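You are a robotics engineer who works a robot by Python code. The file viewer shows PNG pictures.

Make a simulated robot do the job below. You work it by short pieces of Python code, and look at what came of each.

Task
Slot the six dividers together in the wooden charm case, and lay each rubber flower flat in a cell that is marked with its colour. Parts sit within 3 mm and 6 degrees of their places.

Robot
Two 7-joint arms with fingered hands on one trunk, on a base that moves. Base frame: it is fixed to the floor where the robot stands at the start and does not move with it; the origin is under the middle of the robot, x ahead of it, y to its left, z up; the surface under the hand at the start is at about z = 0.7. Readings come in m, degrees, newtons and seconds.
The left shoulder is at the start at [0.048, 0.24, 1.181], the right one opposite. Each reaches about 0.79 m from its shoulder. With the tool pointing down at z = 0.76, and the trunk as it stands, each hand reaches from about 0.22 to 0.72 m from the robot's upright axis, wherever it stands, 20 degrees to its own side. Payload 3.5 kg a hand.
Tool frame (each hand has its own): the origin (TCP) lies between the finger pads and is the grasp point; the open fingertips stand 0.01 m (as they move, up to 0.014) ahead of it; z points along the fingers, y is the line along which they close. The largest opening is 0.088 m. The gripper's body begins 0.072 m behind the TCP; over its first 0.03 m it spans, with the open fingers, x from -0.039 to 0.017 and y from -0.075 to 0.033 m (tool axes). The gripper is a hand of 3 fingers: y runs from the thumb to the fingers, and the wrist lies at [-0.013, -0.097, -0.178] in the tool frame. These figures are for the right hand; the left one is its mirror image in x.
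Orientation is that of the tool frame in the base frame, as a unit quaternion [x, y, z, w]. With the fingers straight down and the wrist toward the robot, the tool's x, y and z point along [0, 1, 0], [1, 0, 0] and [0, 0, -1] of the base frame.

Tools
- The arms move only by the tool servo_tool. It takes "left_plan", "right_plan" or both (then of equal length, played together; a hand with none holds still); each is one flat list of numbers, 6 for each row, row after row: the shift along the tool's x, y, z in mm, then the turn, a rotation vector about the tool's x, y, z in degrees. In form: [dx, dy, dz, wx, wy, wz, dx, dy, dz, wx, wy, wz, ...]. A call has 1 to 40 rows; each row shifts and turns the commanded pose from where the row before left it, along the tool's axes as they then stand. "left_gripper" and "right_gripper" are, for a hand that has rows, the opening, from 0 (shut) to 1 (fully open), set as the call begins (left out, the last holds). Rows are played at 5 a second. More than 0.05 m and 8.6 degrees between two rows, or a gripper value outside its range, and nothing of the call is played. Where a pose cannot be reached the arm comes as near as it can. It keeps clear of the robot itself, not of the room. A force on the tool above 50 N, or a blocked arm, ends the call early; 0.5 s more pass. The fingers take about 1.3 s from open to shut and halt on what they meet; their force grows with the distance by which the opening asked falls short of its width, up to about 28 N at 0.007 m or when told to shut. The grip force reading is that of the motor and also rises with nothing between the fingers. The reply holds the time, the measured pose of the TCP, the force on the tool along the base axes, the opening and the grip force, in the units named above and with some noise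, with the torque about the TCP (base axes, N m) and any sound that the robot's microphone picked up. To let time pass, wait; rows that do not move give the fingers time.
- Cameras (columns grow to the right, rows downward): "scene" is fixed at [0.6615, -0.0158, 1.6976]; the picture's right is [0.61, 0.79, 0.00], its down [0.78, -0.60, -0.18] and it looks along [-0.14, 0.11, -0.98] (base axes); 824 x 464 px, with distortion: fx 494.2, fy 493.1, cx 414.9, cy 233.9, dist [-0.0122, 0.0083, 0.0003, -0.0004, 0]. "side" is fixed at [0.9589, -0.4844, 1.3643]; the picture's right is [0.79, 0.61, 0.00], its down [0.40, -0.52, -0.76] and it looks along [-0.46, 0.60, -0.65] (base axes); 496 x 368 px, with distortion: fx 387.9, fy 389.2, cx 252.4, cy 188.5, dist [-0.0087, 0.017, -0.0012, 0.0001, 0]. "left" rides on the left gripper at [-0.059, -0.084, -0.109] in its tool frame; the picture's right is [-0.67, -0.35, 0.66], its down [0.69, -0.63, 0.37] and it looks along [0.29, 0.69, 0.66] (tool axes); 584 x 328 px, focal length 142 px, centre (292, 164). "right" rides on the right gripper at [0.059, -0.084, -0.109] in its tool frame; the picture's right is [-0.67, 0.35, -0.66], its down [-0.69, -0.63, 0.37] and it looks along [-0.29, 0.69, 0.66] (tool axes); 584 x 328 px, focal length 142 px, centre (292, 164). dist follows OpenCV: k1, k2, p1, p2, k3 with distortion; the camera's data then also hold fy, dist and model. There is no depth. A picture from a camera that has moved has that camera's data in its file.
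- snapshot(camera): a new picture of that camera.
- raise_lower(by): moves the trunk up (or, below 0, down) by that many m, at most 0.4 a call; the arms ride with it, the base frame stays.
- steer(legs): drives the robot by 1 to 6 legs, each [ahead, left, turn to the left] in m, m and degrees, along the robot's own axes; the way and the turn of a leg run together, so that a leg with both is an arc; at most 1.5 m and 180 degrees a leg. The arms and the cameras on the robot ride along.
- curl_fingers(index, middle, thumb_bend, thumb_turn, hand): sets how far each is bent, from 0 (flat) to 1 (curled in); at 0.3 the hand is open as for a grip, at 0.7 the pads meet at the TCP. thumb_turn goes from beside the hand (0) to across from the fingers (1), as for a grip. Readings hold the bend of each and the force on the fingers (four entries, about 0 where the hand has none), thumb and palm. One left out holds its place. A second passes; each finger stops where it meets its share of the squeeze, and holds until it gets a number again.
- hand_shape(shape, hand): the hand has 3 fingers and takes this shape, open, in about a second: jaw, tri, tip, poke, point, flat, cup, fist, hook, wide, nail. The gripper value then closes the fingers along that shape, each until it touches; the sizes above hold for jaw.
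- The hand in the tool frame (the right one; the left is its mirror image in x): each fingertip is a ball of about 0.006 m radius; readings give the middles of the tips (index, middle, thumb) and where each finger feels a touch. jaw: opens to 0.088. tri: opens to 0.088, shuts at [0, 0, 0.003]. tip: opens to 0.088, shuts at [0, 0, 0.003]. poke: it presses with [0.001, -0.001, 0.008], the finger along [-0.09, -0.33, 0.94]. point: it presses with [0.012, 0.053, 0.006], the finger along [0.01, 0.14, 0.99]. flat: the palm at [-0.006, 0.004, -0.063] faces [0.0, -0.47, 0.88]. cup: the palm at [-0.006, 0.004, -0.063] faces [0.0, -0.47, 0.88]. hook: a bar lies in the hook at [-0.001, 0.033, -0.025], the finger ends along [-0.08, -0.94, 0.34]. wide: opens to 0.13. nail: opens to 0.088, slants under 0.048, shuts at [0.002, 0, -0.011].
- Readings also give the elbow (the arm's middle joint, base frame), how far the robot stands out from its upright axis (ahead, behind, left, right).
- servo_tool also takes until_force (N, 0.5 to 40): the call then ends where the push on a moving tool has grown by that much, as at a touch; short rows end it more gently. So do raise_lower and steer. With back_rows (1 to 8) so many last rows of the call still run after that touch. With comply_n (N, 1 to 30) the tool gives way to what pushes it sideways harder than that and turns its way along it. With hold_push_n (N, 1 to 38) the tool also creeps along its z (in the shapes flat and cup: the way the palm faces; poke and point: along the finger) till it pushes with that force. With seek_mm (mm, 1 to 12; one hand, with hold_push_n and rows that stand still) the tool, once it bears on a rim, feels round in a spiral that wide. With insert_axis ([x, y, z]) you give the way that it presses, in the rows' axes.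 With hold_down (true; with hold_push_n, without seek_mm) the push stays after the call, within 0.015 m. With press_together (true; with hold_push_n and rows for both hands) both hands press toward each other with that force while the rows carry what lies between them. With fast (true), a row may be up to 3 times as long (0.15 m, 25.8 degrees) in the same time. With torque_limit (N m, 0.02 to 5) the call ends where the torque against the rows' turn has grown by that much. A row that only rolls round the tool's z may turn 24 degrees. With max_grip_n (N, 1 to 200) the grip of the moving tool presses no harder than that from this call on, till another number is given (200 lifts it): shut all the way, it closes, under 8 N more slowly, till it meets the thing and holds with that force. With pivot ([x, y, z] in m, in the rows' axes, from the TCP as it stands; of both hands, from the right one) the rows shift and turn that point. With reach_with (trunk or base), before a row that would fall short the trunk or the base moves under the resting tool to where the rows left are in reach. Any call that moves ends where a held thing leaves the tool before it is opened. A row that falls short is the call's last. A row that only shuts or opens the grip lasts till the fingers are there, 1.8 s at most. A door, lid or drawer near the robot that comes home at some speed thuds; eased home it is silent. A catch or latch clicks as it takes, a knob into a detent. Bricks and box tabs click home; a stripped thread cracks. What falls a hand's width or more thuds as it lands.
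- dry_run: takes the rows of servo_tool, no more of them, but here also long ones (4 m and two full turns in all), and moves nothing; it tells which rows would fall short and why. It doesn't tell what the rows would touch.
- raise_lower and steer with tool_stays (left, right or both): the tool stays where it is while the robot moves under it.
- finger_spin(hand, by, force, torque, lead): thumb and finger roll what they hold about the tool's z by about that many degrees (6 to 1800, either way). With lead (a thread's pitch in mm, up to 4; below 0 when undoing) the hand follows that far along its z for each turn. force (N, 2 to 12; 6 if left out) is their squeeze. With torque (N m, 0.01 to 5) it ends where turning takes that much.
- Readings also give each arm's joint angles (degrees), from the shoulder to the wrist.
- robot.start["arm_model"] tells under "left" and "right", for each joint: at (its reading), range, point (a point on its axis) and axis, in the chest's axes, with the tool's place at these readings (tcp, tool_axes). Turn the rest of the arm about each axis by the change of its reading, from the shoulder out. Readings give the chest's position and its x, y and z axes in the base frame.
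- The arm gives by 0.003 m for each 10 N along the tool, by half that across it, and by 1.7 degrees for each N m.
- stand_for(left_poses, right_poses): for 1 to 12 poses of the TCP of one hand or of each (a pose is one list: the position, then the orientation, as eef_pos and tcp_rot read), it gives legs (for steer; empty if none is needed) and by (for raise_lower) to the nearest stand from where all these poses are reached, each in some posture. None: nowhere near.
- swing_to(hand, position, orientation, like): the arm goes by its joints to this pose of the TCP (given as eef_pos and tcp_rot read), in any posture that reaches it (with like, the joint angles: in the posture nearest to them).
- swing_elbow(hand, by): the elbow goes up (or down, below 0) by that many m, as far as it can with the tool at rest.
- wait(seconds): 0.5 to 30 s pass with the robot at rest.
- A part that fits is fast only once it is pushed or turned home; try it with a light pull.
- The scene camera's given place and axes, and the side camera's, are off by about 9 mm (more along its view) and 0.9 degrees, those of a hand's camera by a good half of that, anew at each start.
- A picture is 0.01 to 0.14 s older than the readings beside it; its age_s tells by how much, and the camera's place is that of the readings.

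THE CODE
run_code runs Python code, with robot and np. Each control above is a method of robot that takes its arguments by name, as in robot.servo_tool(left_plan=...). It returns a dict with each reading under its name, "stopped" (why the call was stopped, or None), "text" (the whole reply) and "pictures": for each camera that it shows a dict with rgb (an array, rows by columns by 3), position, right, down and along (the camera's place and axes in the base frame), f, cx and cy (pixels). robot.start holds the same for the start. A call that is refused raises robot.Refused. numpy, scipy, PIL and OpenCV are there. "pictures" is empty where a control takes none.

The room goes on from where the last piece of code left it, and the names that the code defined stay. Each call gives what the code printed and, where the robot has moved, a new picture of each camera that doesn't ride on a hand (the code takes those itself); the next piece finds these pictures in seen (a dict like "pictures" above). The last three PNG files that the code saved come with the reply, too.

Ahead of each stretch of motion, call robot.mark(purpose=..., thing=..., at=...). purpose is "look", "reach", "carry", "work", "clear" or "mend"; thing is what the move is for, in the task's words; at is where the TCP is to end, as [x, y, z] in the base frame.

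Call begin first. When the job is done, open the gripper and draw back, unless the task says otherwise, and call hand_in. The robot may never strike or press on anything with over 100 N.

Request:
begin()

```text
The code runs in /workdir/runs/start0.
time: 0.0
left_eef_pos: [0.4357, 0.1678, 0.933]
left_tcp_rot: [0.707, 0.707, -0.001, 0.0]
left_ft_force: [-0.5, 0.0, 1.1]
left_torque: [-0.02, -0.01, 0.04]
left_width: 0.0874
left_grip_force: 0.1
left_shape: jaw
left_bend: [0.3, 0.3, 0.3, 0.97]
left_finger forces: [0.0, 0.0, 0.0, 0.0, 0.0, 0.0]
left_fingertips: [[-0.0054, 0.0484, 0.0014], [0.0094, 0.0499, 0.0022], [-0.0005, -0.0499, 0.0003]]
left_joint angles: [21.1, -5.9, -3.1, 129.5, 40.7, -136.1, 53.9]
left_elbow: [0.1434, 0.1981, 0.8994]
right_eef_pos: [0.4748, -0.1678, 0.9979]
right_tcp_rot: [0.707, 0.707, -0.001, 0.0]
right_ft_force: [-0.2, -0.6, -1.2]
right_torque: [-0.01, -0.01, 0.02]
right_width: 0.0878
right_grip_force: 0.1
right_shape: jaw
right_bend: [0.3, 0.3, 0.3, 0.97]
right_finger forces: [0.0, 0.0, 0.0, 0.1, 0.0, 0.1]
right_fingertips: [[0.0049, 0.049, 0.0009], [-0.0089, 0.0501, 0.0034], [0.0003, -0.0498, 0.0001]]
right_joint angles: [37.9, -11.0, 7.2, 123.6, 47.8, -152.4, 58.5]
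right_elbow: [0.2192, -0.1622, 0.9405]
trunk travel left (down, up): [-0.26, 0.195]
robot x, y, heading: [0.0013, -0.0011, -0.1]
stands out: [0.54, 0.23, 0.304, 0.312]
chest position: [0.004, 0.0003, 1.1836]
chest axes: [[0.9946, 0.0, -0.1038], [0.0, 1.0, -0.0001], [0.1038, 0.0001, 0.9946]]
at 0 s; pictures: scene, side
```

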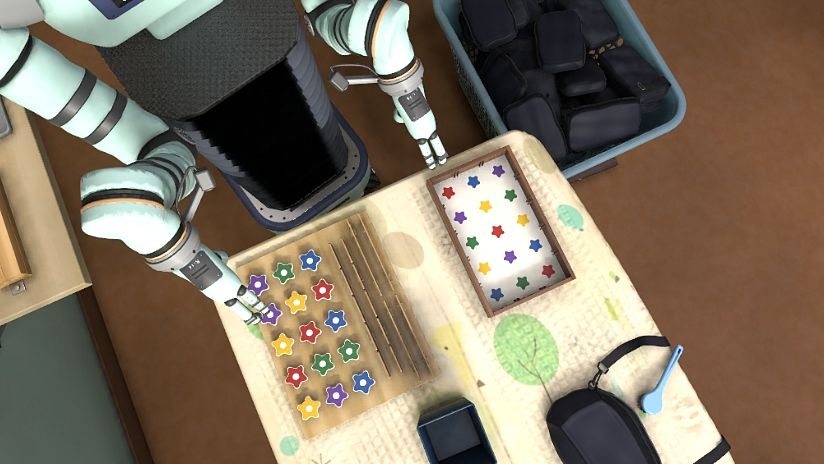

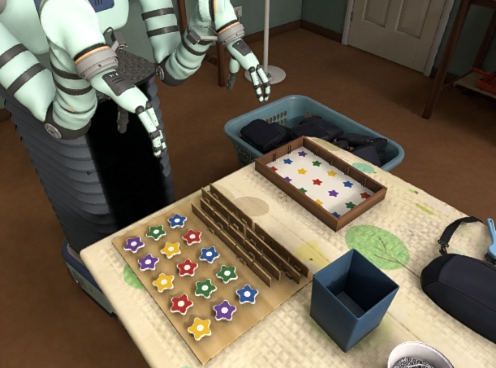

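```python
from PIL import Image
import cv2, os, json
print(os.getcwd())
print(robot.start.keys())
P={}
for c in ['scene','side','left','right']:
    r=robot.snapshot(camera=c)
    p=r['pictures'][c]
    P[c]=p
    print(c,{k:(v if k!='rgb' else v.shape) for k,v in p.items()})
def crop(img,x0,y0,x1,y1,s,name):
    im=Image.fromarray(img).crop((x0,y0,x1,y1)).resize((int((x1-x0)*s),int((y1-y0)*s)),Image.BICUBIC); im.save(name)
crop(P['scene']['rgb'],220,190,460,450,4.5,'a.png')
crop(P['scene']['rgb'],410,130,590,330,5.5,'b.png')
crop(P['side']['rgb'],100,120,400,368,4.5,'c.png')
print(robot.start['arm_model'])
```

```text
/workdir/runs/start0
dict_keys(['stopped', 'text', 'time', 'left_eef_pos', 'left_tcp_rot', 'left_ft_force', 'left_torque', 'left_width', 'left_grip_force', 'left_shape', 'left_bend', 'left_finger forces', 'left_fingertips', 'left_joint angles', 'left_elbow', 'right_eef_pos', 'right_tcp_rot', 'right_ft_force', 'right_torque', 'right_width', 'right_grip_force', 'right_shape', 'right_bend', 'right_finger forces', 'right_fingertips', 'right_joint angles', 'right_elbow', 'trunk travel left (down, up)', 'robot x, y, heading', 'stands out', 'chest position', 'chest axes', 'pictures', 'arm_model'])
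scene {'position': array([ 0.6615, -0.0158,  1.6976]), 'right': array([0.6106, 0.792 , 0.    ]), 'down': array([ 0.7789, -0.6005, -0.1809]), 'along': array([-0.1432,  0.1104, -0.9835]), 'f': 494.2, 'cx': 414.9, 'cy': 233.9, 'fy': 493.1, 'dist': array([-0.0122,  0.0083,  0.0003, -0.0004,  0.    ]), 'model': 'radial', 'age_s': 0.036, 'rgb': (464, 824, 3)}
side {'position': array([ 0.9589, -0.4844,  1.3643]), 'right': array([0.7928, 0.6095, 0.    ]), 'down': array([ 0.3976, -0.5172, -0.7579]), 'along': array([-0.462 ,  0.6008, -0.6524]), 'f': 387.9, 'cx': 252.4, 'cy': 188.5, 'fy': 389.2, 'dist': array([-0.0087,  0.017 , -0.0012,  0.0001,  0.    ]), 'model': 'radial', 'age_s': 0.037, 'rgb': (368, 496, 3)}
left {'position': array([0.3511, 0.1092, 1.0412]), 'right': array([-0.35  , -0.6695, -0.6551]), 'down': array([-0.6296,  0.686 , -0.3646]), 'along': array([ 0.6936,  0.2849, -0.6616]), 'f': 142.5, 'cx': 292.0, 'cy': 164.0, 'age_s': 0.048, 'rgb': (328, 584, 3)}
right {'position': array([ 0.3928, -0.1097,  1.108 ]), 'right': array([ 0.35  , -0.67  ,  0.6547]), 'down': array([-0.63  , -0.6856, -0.3649]), 'along': array([ 0.6933, -0.2848, -0.662 ]), 'f': 142.5, 'cx': 292.0, 'cy': 164.0, 'age_s': 0.037, 'rgb': (328, 584, 3)}
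{'left': {'at': [21.1, -5.88, -3.05, 129.46, 40.73, -136.1, 53.89], 'range': [[-66.0, 170.0], [-23.0, 147.0], [-147.0, 147.0], [2.0, 144.0], [-164.0, 164.0], [-164.0, 164.0], [-172.0, 172.0]], 'point': [[0.0371, 0.1729, 0.001], [0.0443, 0.2399, 0.0023], [0.0744, 0.229, -0.0822], [0.1714, 0.199, -0.2692], [0.2416, 0.1892, -0.2045], [0.3389, 0.1802, -0.0365], [0.3765, 0.1802, -0.0767]], 'axis': [[0.0007, -0.9553, -0.2956], [0.9322, -0.1064, 0.3461], [-0.3334, 0.1206, 0.935], [-0.1907, -0.9799, 0.0584], [-0.5009, 0.046, -0.8643], [-0.8527, -0.5104, -0.1117], [-0.6823, -0.0001, 0.7311]], 'slides': [False, False, False, False, False, False, False], 'tcp': [0.4539, 0.1676, -0.2032], 'tool_axes': [[0.0, 1.0, 0.0], [0.9945, 0.0, 0.1049], [0.1049, 0.0001, -0.9945]]}, 'right': {'at': [37.93, -11.0, 7.21, 123.64, 47.79, -152.45, 58.49], 'range': [[-66.0, 170.0], [-23.0, 147.0], [-147.0, 147.0], [2.0, 144.0], [-164.0, 164.0], [-164.0, 164.0], [-172.0, 172.0]], 'point': [[0.0371, -0.1731, 0.001], [0.0494, -0.2393, 0.005], [0.0985, -0.2171, -0.0675], [0.2367, -0.1635, -0.2201], [0.2976, -0.1644, -0.146], [0.3713, -0.1811, 0.0331], [0.4089, -0.1811, -0.0071]], 'axis': [[-0.0007, -0.9554, 0.2954], [-0.7874, -0.1816, -0.589], [0.5436, 0.2459, -0.8025], [0.1895, -0.9674, -0.168], [0.3795, -0.0857, 0.9212], [0.8809, -0.4528, 0.1379], [0.6822, -0.0002, -0.7312]], 'slides': [False, False, False, False, False, False, False], 'tcp': [0.4863, -0.1684, -0.1336], 'tool_axes': [[0.0002, 1.0, 0.0], [0.9945, -0.0002, 0.1048], [0.1048, 0.0, -0.9945]]}}
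at 0 s; pictures: a.png, b.png, c.png
```

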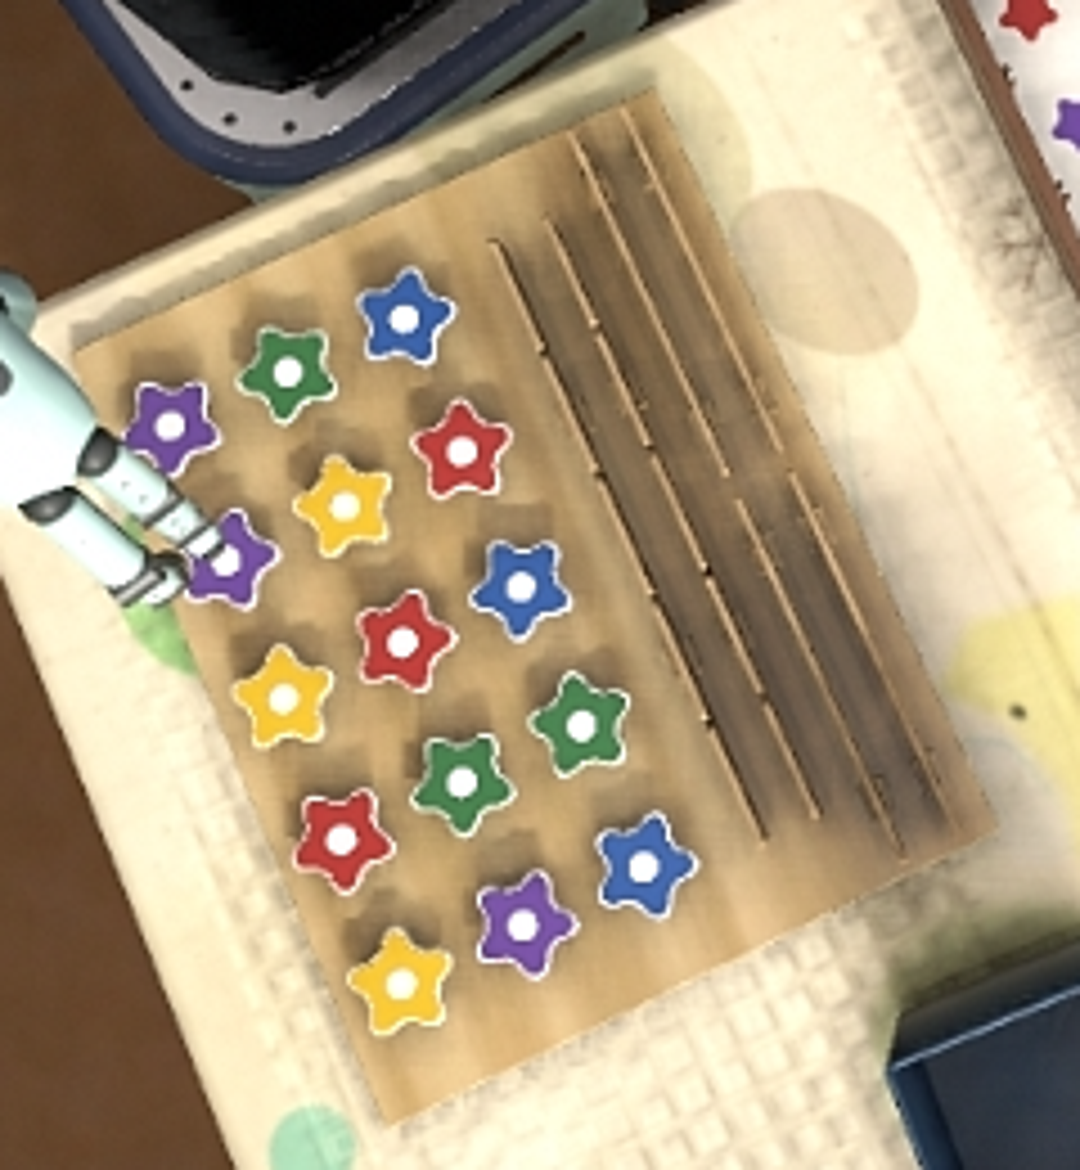

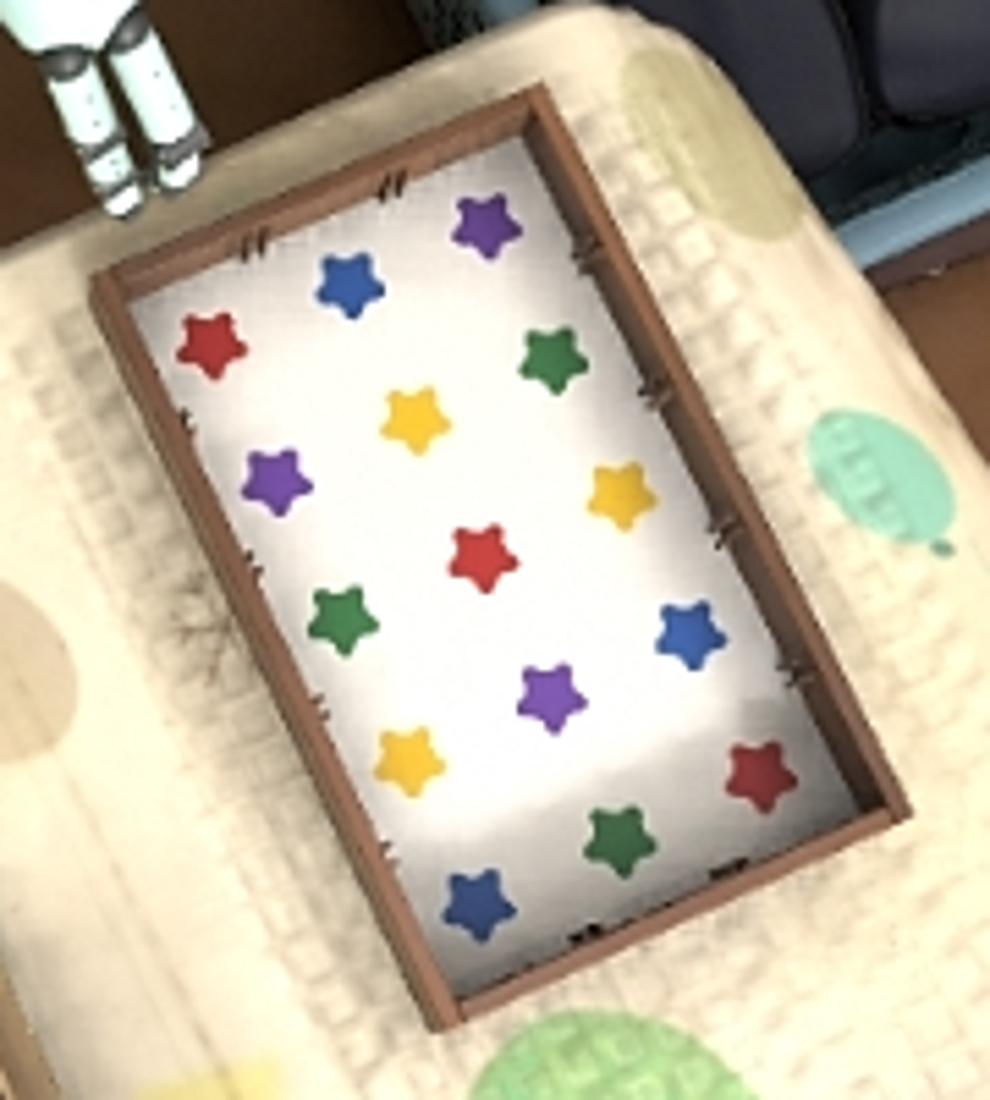

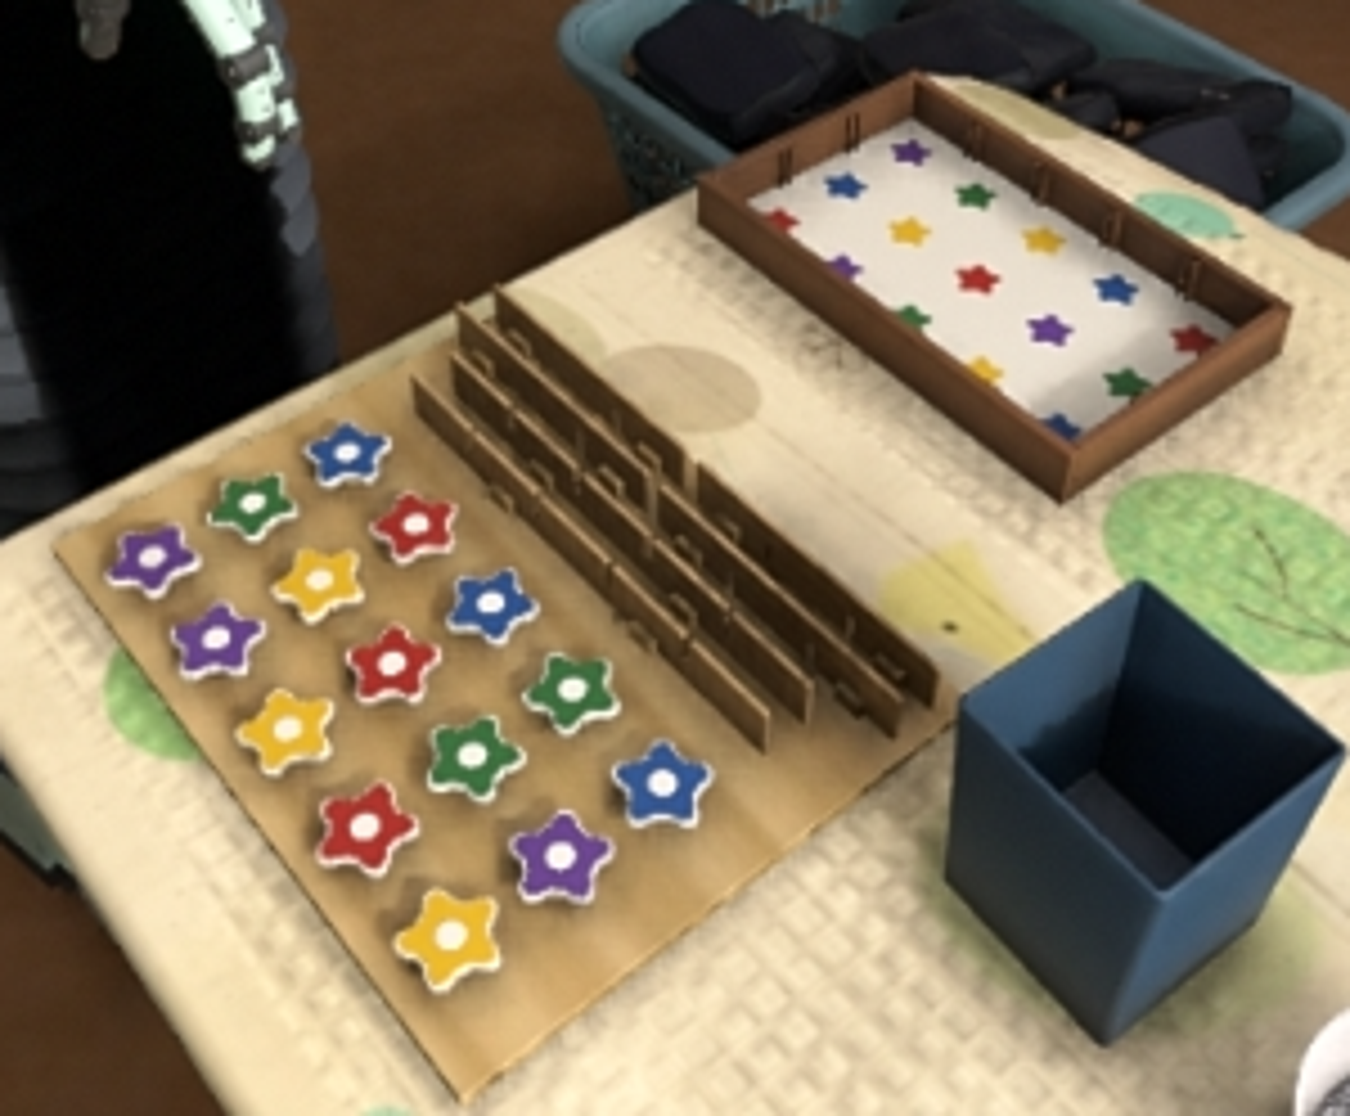

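```python
def avgshot(c,n=8):
    ims=[];p=None
    for i in range(n):
        p=robot.snapshot(camera=c)['pictures'][c]; ims.append(p['rgb'].astype(float))
    p=dict(p); p['rgb']=np.clip(np.mean(ims,0),0,255).astype(np.uint8); p['sd']=np.mean(np.std(ims,0))
    return p
for c in ['scene','side','left','right']:
    P[c]=avgshot(c); print(c,P[c]['sd'])
P0=dict(P)
crop(P['left']['rgb'],0,0,584,328,2.5,'a.png')
crop(P['right']['rgb'],0,0,584,328,2.5,'b.png')
crop(P['side']['rgb'],180,175,320,295,10,'c.png')
```

```text
scene 0.7244893524105749
side 0.6968117627325011
left 5.563013138952933
right 5.165253335108699
at 0 s; pictures: a.png, b.png, c.png
```

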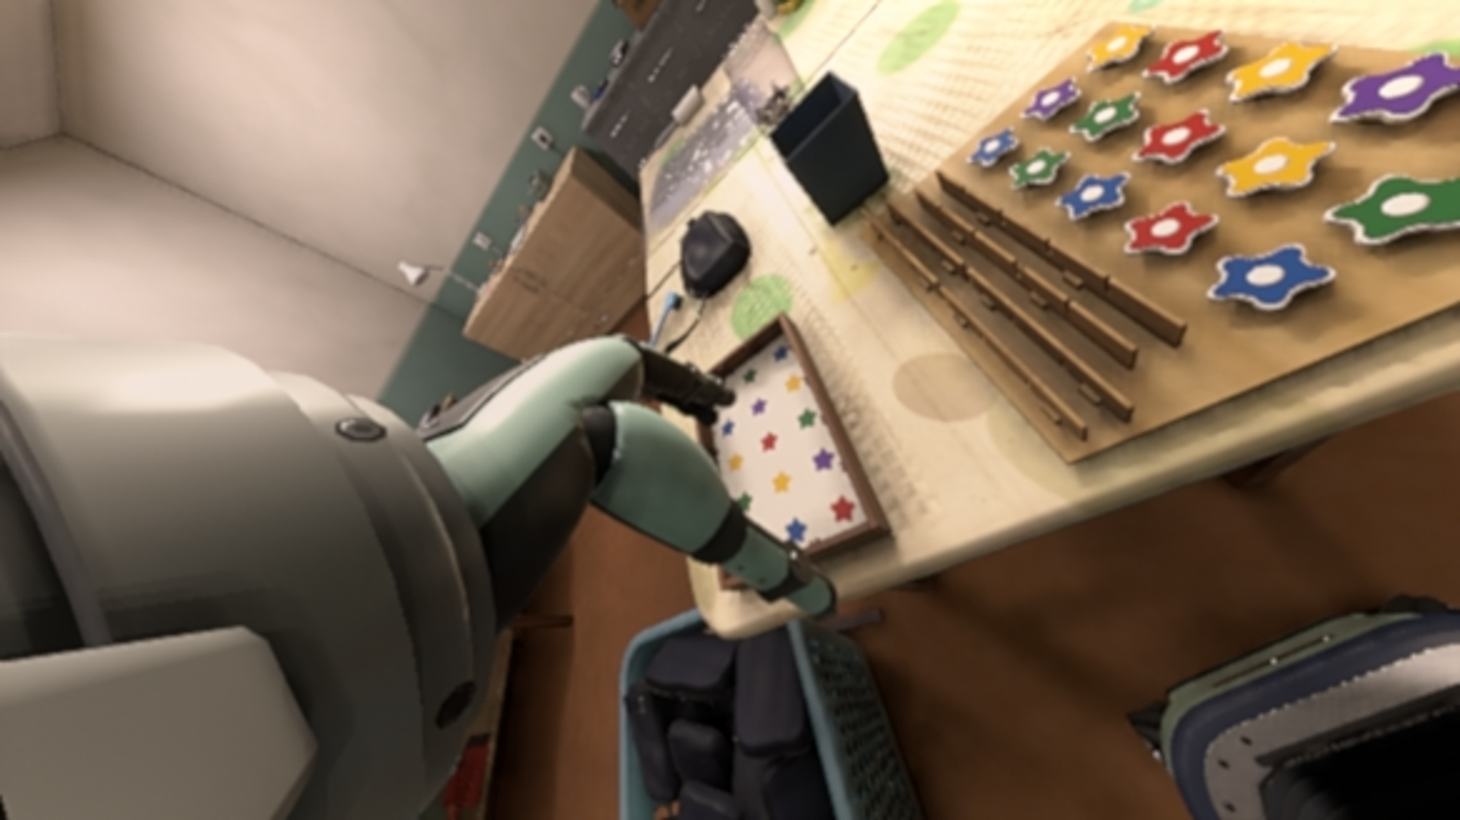

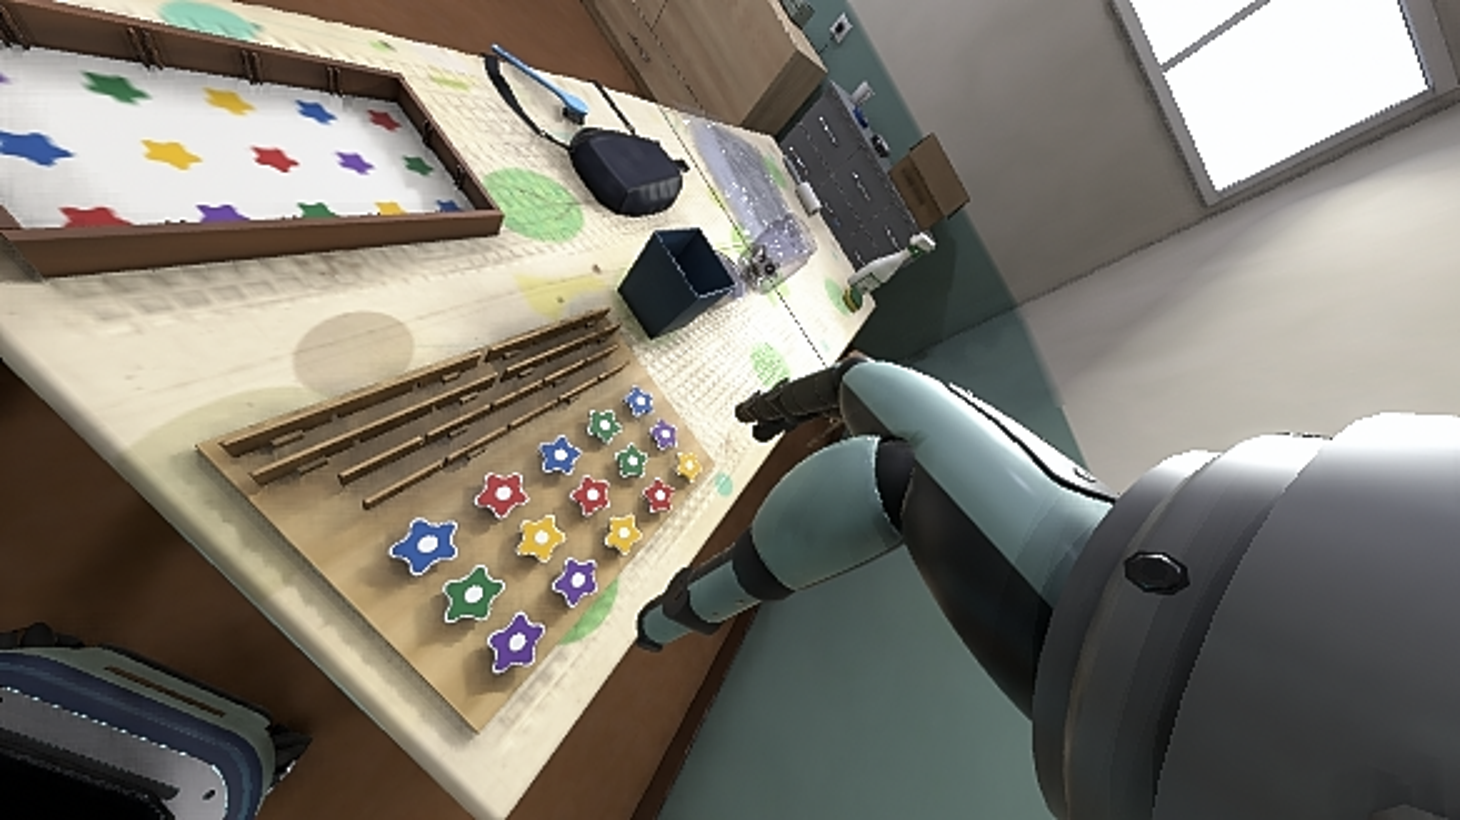

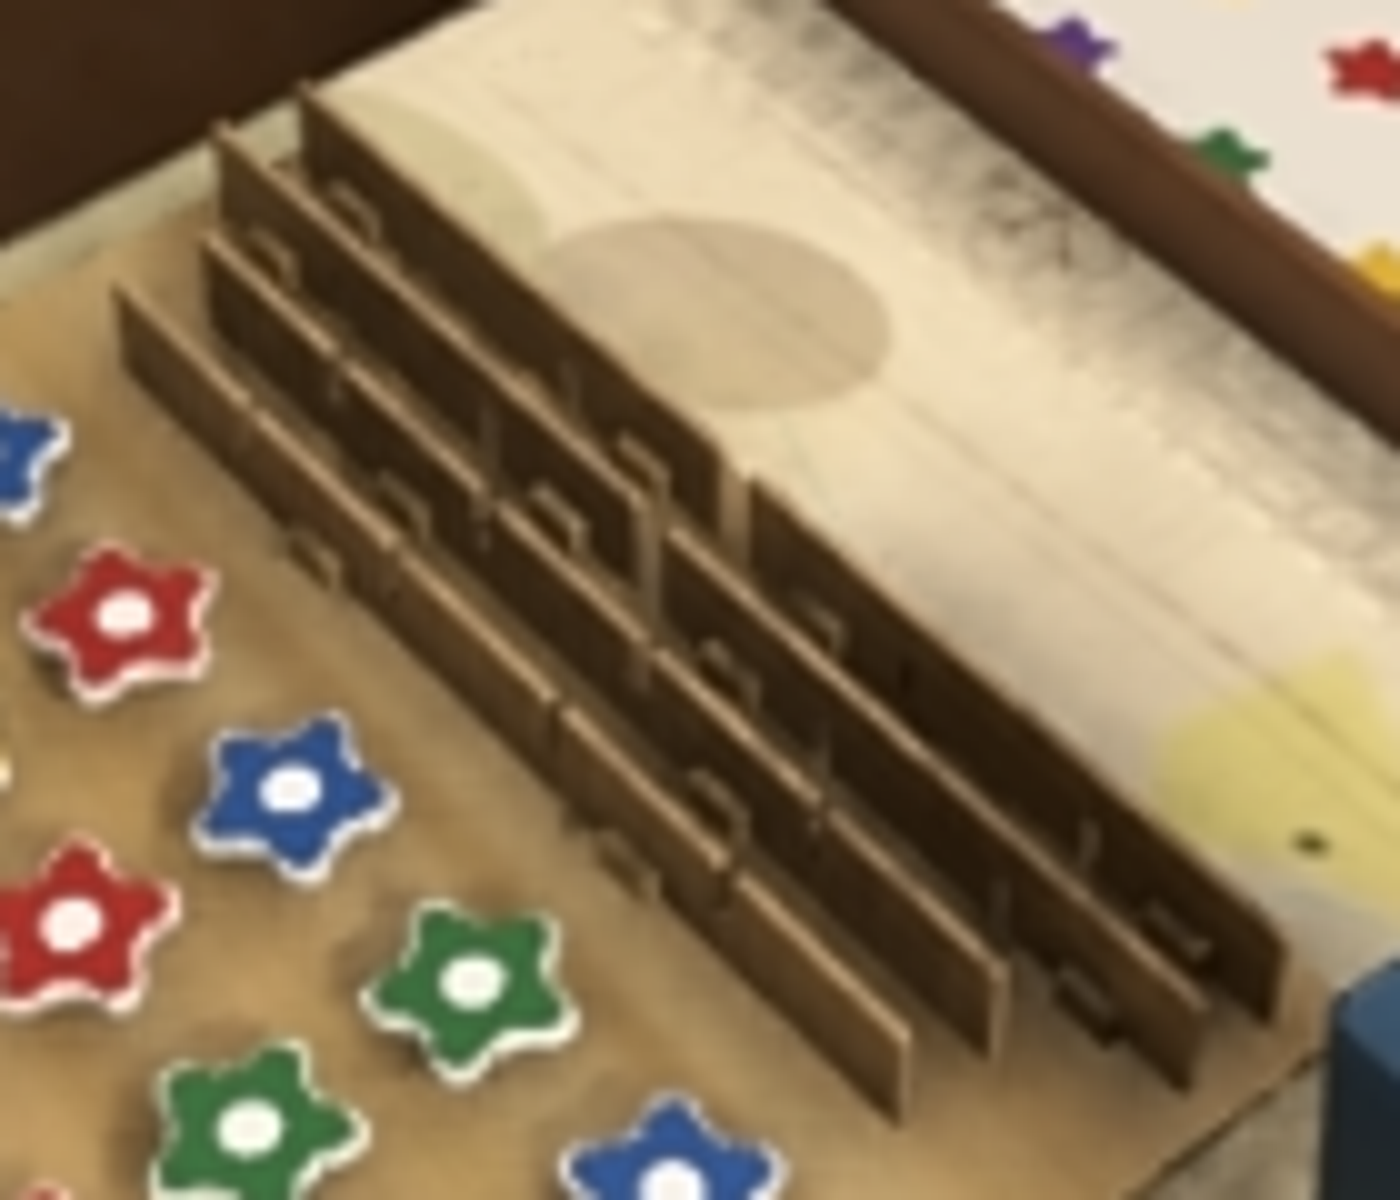

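```python
from scipy.spatial.transform import Rotation as Rot
from scipy.optimize import least_squares
from scipy import ndimage as ndi
np.set_printoptions(precision=4,suppress=True,linewidth=160)
def camR(p):
    R=np.array([p['right'],p['down'],p['along']]).T
    u,s,vt=np.linalg.svd(R); return u@vt
def mkcam(p):
    return dict(R=camR(p),t=np.array(p['position'],float),f=p['f'],fy=p.get('fy',p['f']),cx=p['cx'],cy=p['cy'],dist=np.array(p.get('dist',np.zeros(5)),float),rgb=p['rgb'])
def proj(c,X):
    X=np.atleast_2d(X); Y=(X-c['t'])@c['R']
    x=Y[:,0]/Y[:,2]; y=Y[:,1]/Y[:,2]; k1,k2,p1,p2,k3=c['dist']
    r2=x*x+y*y; rad=1+k1*r2+k2*r2**2+k3*r2**3
    xd=x*rad+2*p1*x*y+p2*(r2+2*x*x); yd=y*rad+p1*(r2+2*y*y)+2*p2*x*y
    return np.stack([c['f']*xd+c['cx'],c['fy']*yd+c['cy']],1)
def ray(c,uv):
    uv=np.atleast_2d(np.array(uv,float))
    K=np.array([[c['f'],0,c['cx']],[0,c['fy'],c['cy']],[0,0,1]])
    n=cv2.undistortPoints(uv.reshape(-1,1,2),K,c['dist']).reshape(-1,2)
    d=np.c_[n,np.ones(len(n))]@c['R'].T
    return d/np.linalg.norm(d,axis=1,keepdims=True)
def onz(c,uv,z):
    d=ray(c,uv); s=(z-c['t'][2])/d[:,2]; return c['t']+d*s[:,None]
def tri(cs,uvs):
    A=np.zeros((3,3));b=np.zeros(3)
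    for c,uv in zip(cs,uvs):
        d=ray(c,uv)[0];M=np.eye(3)-np.outer(d,d);A+=M;b+=M@c['t']
    return np.linalg.solve(A,b)
C0={k:mkcam(v) for k,v in P0.items()}
# rough picks
fl_scene=np.array([[170,426],[287,372],[404,317],[225,561],[344,506],[462,452],[282,699],[401,642],[520,587],[341,840],[461,782],[581,725],[401,985],[521,926],[643,868]])/4.5+[220,190]-.5
fl_col=['purple','green','blue','purple','yellow','red','yellow','red','blue','red','green','green','yellow','purple','blue']
fl_side=np.array([[152,557],[252,503],[346,453],[217,638],[319,580],[415,524],[287,729],[392,663],[490,603],[365,825],[472,754],[572,688],[450,935],[561,855],[661,782]])/4.5+[100,120]-.5
fl_right=np.array([[517,642],[473,594],[427,544],[577,580],[541,537],[503,493],[623,533],[592,494],[560,454],[659,496],[632,461],[604,425],[689,465],[665,434],[640,401]])/2.5-.5
for i in range(15):
    print(i,fl_col[i],tri([C0['scene'],C0['side']],[fl_scene[i],fl_side[i]]),tri([C0['scene'],C0['right']],[fl_scene[i],fl_right[i]]))
mk_scene=np.array([[212,343],[350,283],[486,224],[277,480],[415,418],[553,358],[342,619],[482,556],[621,494],[409,760],[551,696],[690,633],[479,903],[619,838],[760,774]])/5.5+[410,130]-.5
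mk_col=['red','blue','purple','purple','yellow','green','green','red','yellow','yellow','purple','blue','blue','green','red']
print(onz(C0['scene'],mk_scene,0.705))
```

```text
0 purple [ 0.4183 -0.2067  0.7388] [ 0.4139 -0.2075  0.7353]
1 green [ 0.4296 -0.1539  0.7383] [ 0.4255 -0.1544  0.7394]
2 blue [ 0.4401 -0.1005  0.7364] [ 0.4366 -0.1021  0.739 ]
3 purple [ 0.4804 -0.2205  0.7395] [ 0.4748 -0.2224  0.729 ]
4 yellow [ 0.4916 -0.1677  0.7383] [ 0.4866 -0.1687  0.7324]
5 red [ 0.5032 -0.1148  0.7383] [ 0.4982 -0.116   0.7315]
6 yellow [ 0.5421 -0.2346  0.7389] [ 0.537  -0.237   0.7247]
7 red [ 0.5533 -0.1816  0.7389] [ 0.5482 -0.1826  0.7286]
8 blue [ 0.5649 -0.1288  0.7382] [ 0.5601 -0.1294  0.7295]
9 red [ 0.6042 -0.248   0.7408] [ 0.5999 -0.2514  0.7211]
10 green [ 0.6153 -0.1954  0.7398] [ 0.611  -0.1971  0.7237]
11 green [ 0.6267 -0.1425  0.7387] [ 0.6226 -0.1433  0.7245]
12 yellow [ 0.6661 -0.2622  0.7411] [ 0.6636 -0.265   0.7215]
13 purple [ 0.6774 -0.2095  0.7412] [ 0.6744 -0.2117  0.722 ]
14 blue [ 0.6887 -0.1567  0.74  ] [ 0.6863 -0.1575  0.7221]
[[0.4885 0.2044 0.705 ]
 [0.502  0.2605 0.705 ]
 [0.5154 0.3162 0.705 ]
 [0.545  0.1908 0.705 ]
 [0.5579 0.2467 0.705 ]
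 [0.5716 0.3027 0.705 ]
 [0.6009 0.1769 0.705 ]
 [0.6142 0.2331 0.705 ]
 [0.6276 0.2893 0.705 ]
 [0.6569 0.1634 0.705 ]
 [0.6704 0.2199 0.705 ]
 [0.6837 0.2757 0.705 ]
 [0.7131 0.1506 0.705 ]
 [0.726  0.2061 0.705 ]
 [0.7396 0.2622 0.705 ]]
at 0 s; pictures: none, as the robot has not moved
```

```python
def up(img,u,v,r,s=6):
    # upsampled patch centred at (u,v)
    xs=u+np.arange(-r*s,r*s+1)/s; ys=v+np.arange(-r*s,r*s+1)/s
    X,Y=np.meshgrid(xs,ys)
    pt=cv2.remap(img,X.astype(np.float32),Y.astype(np.float32),cv2.INTER_CUBIC,borderMode=cv2.BORDER_REPLICATE).astype(float)
    return pt,X,Y
def blob(img,uv,r,kind):
    pt,X,Y=up(img,uv[0],uv[1],r)
    if kind=='white': g=pt.min(2)
    else: g=-pt.min(2)
    n=g.shape[0]//2
    c=g[n-3:n+4,n-3:n+4].mean()
    if kind=='white':
        bg=np.percentile(g,8)
    else:
        bg=np.percentile(g,35)
    m=g>(c+bg)/2
    lab,_=ndi.label(m); l=lab[n,n]
    if l==0: return None,0
    mm=lab==l
    if mm[0].any() or mm[-1].any() or mm[:,0].any() or mm[:,-1].any(): return None,0
    return np.array([X[mm].mean(),Y[mm].mean()]),mm.sum()/36
obs={}
def add(cam,name,uv,r,kind):
    q,a=blob(C0[cam]['rgb'],uv,r,kind)
    if q is None: print('fail',cam,name);return
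    obs[(cam,name)]=q
    if np.linalg.norm(q-uv)>1.5: print('moved',cam,name,q-uv,a)
fl_left={2:(1266,275),1:(1406,204),5:(1169,229),4:(1272,165),3:(1402,88),8:(1094,194),7:(1178,135),6:(1276,69),11:(1037,166),10:(1105,116),9:(1185,56),14:(993,147),13:(1050,99),12:(1118,45)}
for i in range(15):
    if i!=3: add('scene','f%d'%i,fl_scene[i],7,'white')
    add('side','f%d'%i,fl_side[i],7,'white')
    add('right','f%d'%i,fl_right[i],6,'white')
    if i in fl_left: add('left','f%d'%i,np.array(fl_left[i])/2.5-.5,12 if i in(1,2,3,4) else 8,'white')
    add('scene','m%d'%i,mk_scene[i],11,'dark')
mk_side={1:(845,185),2:(910,152),4:(909,231),5:(974,195),7:(978,279),8:(1043,240),10:(1049,330),11:(1116,289),13:(1126,383)}
mk_right={4:(172,154),5:(115,87),7:(275,158),8:(228,100),10:(355,162),11:(316,111),13:(419,165),14:(384,119)}
mk_left={0:(842,509),3:(823,459),6:(807,418),9:(794,383),12:(781,353),1:(796,530),4:(782,482),7:(769,441),10:(759,406),13:(750,376),8:(736,462),11:(728,428)}
for i,v in mk_side.items(): add('side','m%d'%i,np.array(v)/4.5+[100,120]-.5,8,'dark')
for i,v in mk_right.items(): add('right','m%d'%i,np.array(v)/2.5-.5,17 if i<6 else 12,'dark')
for i,v in mk_left.items(): add('left','m%d'%i,np.array(v)/2.5-.5,7,'dark')
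print(len(obs))
def adj(c,d):
    c=dict(c); c['R']=c['R']@Rot.from_rotvec(d[:3]).as_matrix(); c['t']=c['t']+c['R']@d[3:6]; return c
names=['scene','side','left','right']
def grid(o,i,j,px,py):
    th=o[3];e1=np.array([np.cos(th),np.sin(th),0]);e2=np.array([-np.sin(th),np.cos(th),0])
    return o[:3]+e1*i*px+e2*j*py
def unpack(x):
    cams={n:adj(C0[n],x[6*k:6*k+6]) for k,n in enumerate(names)}
    pts={}
    for i in range(15):
        pts['m%d'%i]=grid(x[24:28],i//3-2,i%3-1,x[28],x[28])
        pts['f%d'%i]=np.r_[x[30+2*i:32+2*i],x[29]]
    return cams,pts
def res(x):
    cams,pts=unpack(x); r=[]
    for (c,n),q in obs.items(): r+=list((proj(cams[c],pts[n])[0]-q)/0.25)
    for k,n in enumerate(names):
        s=1 if k<2 else .55
        r+=list(x[6*k:6*k+3]/(np.radians(.55)*s))+list(x[6*k+3:6*k+6]/(np.array([.004,.004,.007])*s))
    return np.array(r)
x0=np.r_[np.zeros(24),0.615,0.233,0.72,np.radians(-13),0.057,0.73,np.array([tri([C0['scene'],C0['side']],[fl_scene[i],fl_side[i]])[:2] for i in range(15)]).ravel()]
s=least_squares(res,x0,loss='soft_l1'); cams,pts=unpack(s.x)
cov=np.linalg.inv(s.jac.T@s.jac); sd=np.sqrt(np.diag(cov))
for k,n in enumerate(names): print(n,np.degrees(s.x[6*k:6*k+3]),s.x[6*k+3:6*k+6]*1e3)
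print(s.x[24:30],np.degrees(s.x[27]),sd[24:30])
print(s.x[30:].reshape(-1,2))
for n in names:
    e=np.array([proj(cams[c],pts[m])[0]-q for (c,m),q in obs.items() if c==n]); print(n,np.sqrt((e**2).mean(0)),np.abs(e).max())
```

```text
moved left f5 [-1.4338 -0.4579] 55.94444444444444
fail side m13
fail left m1
100
scene [ 0.0108 -0.0355 -0.1564] [ 2.5508  3.1717 15.7704]
side [-0.7707 -0.0394 -0.2875] [-4.737   0.0782 -5.0172]
left [-0.186   0.0438 -0.1382] [-0.7983  0.4586 -2.3049]
right [-0.2708  0.0711 -0.1511] [-0.158  -0.0225  0.6975]
[ 0.6161  0.2311  0.703  -0.2337  0.057   0.7177] -13.390009848072197 [0.0029 0.0028 0.0038 0.0039 0.0005 0.0035]
[[ 0.4146 -0.2103]
 [ 0.4264 -0.1566]
 [ 0.4382 -0.1029]
 [ 0.4772 -0.2238]
 [ 0.4891 -0.1702]
 [ 0.5007 -0.1164]
 [ 0.5399 -0.2375]
 [ 0.5514 -0.1837]
 [ 0.5632 -0.13  ]
 [ 0.6023 -0.251 ]
 [ 0.6139 -0.1972]
 [ 0.6257 -0.1436]
 [ 0.665  -0.2646]
 [ 0.6765 -0.2109]
 [ 0.6882 -0.1572]]
scene [0.0636 0.0724] 0.15616063600094776
side [0.0626 0.0595] 0.16915995284301744
left [0.1302 0.1576] 0.5966322407793143
right [0.0646 0.0627] 0.16710632607049547
at 0 s; pictures: none, as the robot has not moved
```

```python
def tri2(d):
    cs=[cams[k] for k in d]; X=tri(cs,list(d.values()))
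    return X,[np.round(proj(c,X)[0]-q,2) for c,q in zip(cs,d.values())]
A=lambda u,v:np.array([u,v])/4.5+[220,190]-.5
B=lambda u,v:np.array([u,v])/5.5+[410,130]-.5
S=lambda u,v:np.array([u,v])/10+[180,175]-.5
S2=lambda u,v:np.array([u,v])/4.5+[100,120]-.5
H=lambda u,v:np.array([u,v])/2.5-.5
th=np.radians(-13.39); e1=np.array([np.cos(th),np.sin(th),0]); e2=np.array([-np.sin(th),np.cos(th),0])
for n,d in {
 'L1 near':dict(scene=A(492,240),side=S(113,283)),
 'L1 far':dict(scene=A(763,843),side=S(908,1030)),
 'L2 near':dict(scene=A(548,218),side=S(203,232)),
 'L2 far':dict(scene=A(817,820),side=S(1003,972)),
 'S1 near':dict(scene=A(571,133),side=S(215,122)),
 'S1 far':dict(scene=A(728,476),side=S(645,497)),
 'S2 near':dict(scene=A(738,500),side=S(670,528)),
 'S2 far':dict(scene=A(903,860),side=S(1207,1005)),
 'S3 near':dict(scene=A(626,112),side=S(302,85)),
 'S3 far':dict(scene=A(782,453),side=S(722,447)),
 'S4 near':dict(scene=A(792,476),side=S(750,478)),
 'S4 far':dict(scene=A(957,835),side=S(1288,942)),
 'case1':dict(scene=B(90,278),side=S2(697,180)),
 'case2':dict(scene=B(541,82),side=S2(915,69)),
 'case3':dict(scene=B(912,815),side=S2(1293,306)),
 'case4':dict(scene=B(440,1033),side=S2(1068,462)),
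 'board1':dict(scene=A(74,350),side=S2(52,540)),
 'board2':dict(scene=A(392,1127),side=S2(464,1101)),
 }.items():
    X,e=tri2(d); print(n,X,'uv',round(X@e1,4),round(X@e2,4),e)
print(pts['m7']@e1,pts['m7']@e2)
crop(P['right']['rgb'],70,110,300,300,6,'a.png')
crop(P['right']['rgb'],0,0,210,120,7,'b.png')
crop(P['side']['rgb'],245,125,395,240,9,'c.png')
```

```text
L1 near [ 0.4363 -0.0518  0.7329] uv 0.4365 0.0507 [array([-0.28, -0.08]), array([0.23, 0.03])]
L1 far [ 0.7096 -0.1098  0.7358] uv 0.7158 0.0575 [array([-0.03, -0.01]), array([0.03, 0.  ])]
L2 near [ 0.4433 -0.0272  0.7352] uv 0.4375 0.0762 [array([-0.56, -0.16]), array([0.47, 0.06])]
L2 far [ 0.716  -0.0867  0.735 ] uv 0.7166 0.0815 [array([0.05, 0.02]), array([-0.05, -0.  ])]
S1 near [0.4191 0.0028 0.7364] uv 0.4071 0.0997 [array([-0.6 , -0.17]), array([0.49, 0.07])]
S1 far [ 0.5807 -0.0312  0.7367] uv 0.5721 0.1041 [array([0.02, 0.01]), array([-0.02, -0.  ])]
S2 near [ 0.5908 -0.0342  0.7358] uv 0.5827 0.1035 [array([-0.24, -0.08]), array([0.22, 0.02])]
S2 far [ 0.751  -0.068   0.7335] uv 0.7463 0.1078 [array([0.46, 0.2 ]), array([-0.47, -0.04])]
S3 near [0.4257 0.0273 0.7353] uv 0.4078 0.1251 [array([-0.65, -0.19]), array([0.53, 0.07])]
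S3 far [ 0.5858 -0.008   0.7367] uv 0.5717 0.1279 [array([-0.58, -0.2 ]), array([0.52, 0.05])]
S4 near [ 0.5959 -0.0105  0.7353] uv 0.5821 0.1278 [array([-0.65, -0.22]), array([0.58, 0.05])]
S4 far [ 0.7561 -0.0446  0.7332] uv 0.7459 0.1318 [array([0.13, 0.06]), array([-0.13, -0.01])]
case1 [0.4506 0.1763 0.7312] uv 0.3975 0.2759 [array([-0.09, -0.03]), array([0.07, 0.01])]
case2 [0.493  0.3526 0.7353] uv 0.398 0.4572 [array([-0.01, -0.  ]), array([0.01, 0.  ])]
case3 [0.7805 0.2847 0.734 ] uv 0.6934 0.4577 [array([0.16, 0.07]), array([-0.14,  0.  ])]
case4 [0.7386 0.1068 0.7309] uv 0.6938 0.2749 [array([0.08, 0.04]), array([-0.07, -0.  ])]
board1 [ 0.3575 -0.2283  0.7058] uv 0.4006 -0.1393 [array([-0.41, -0.07]), array([0.37, 0.06])]
board2 [ 0.7088 -0.3052  0.7013] uv 0.7602 -0.1327 [array([-0.12, -0.03]), array([0.13, 0.01])]
0.5458247833291028 0.3674701813854698
at 0 s; pictures: a.png, b.png, c.png
```

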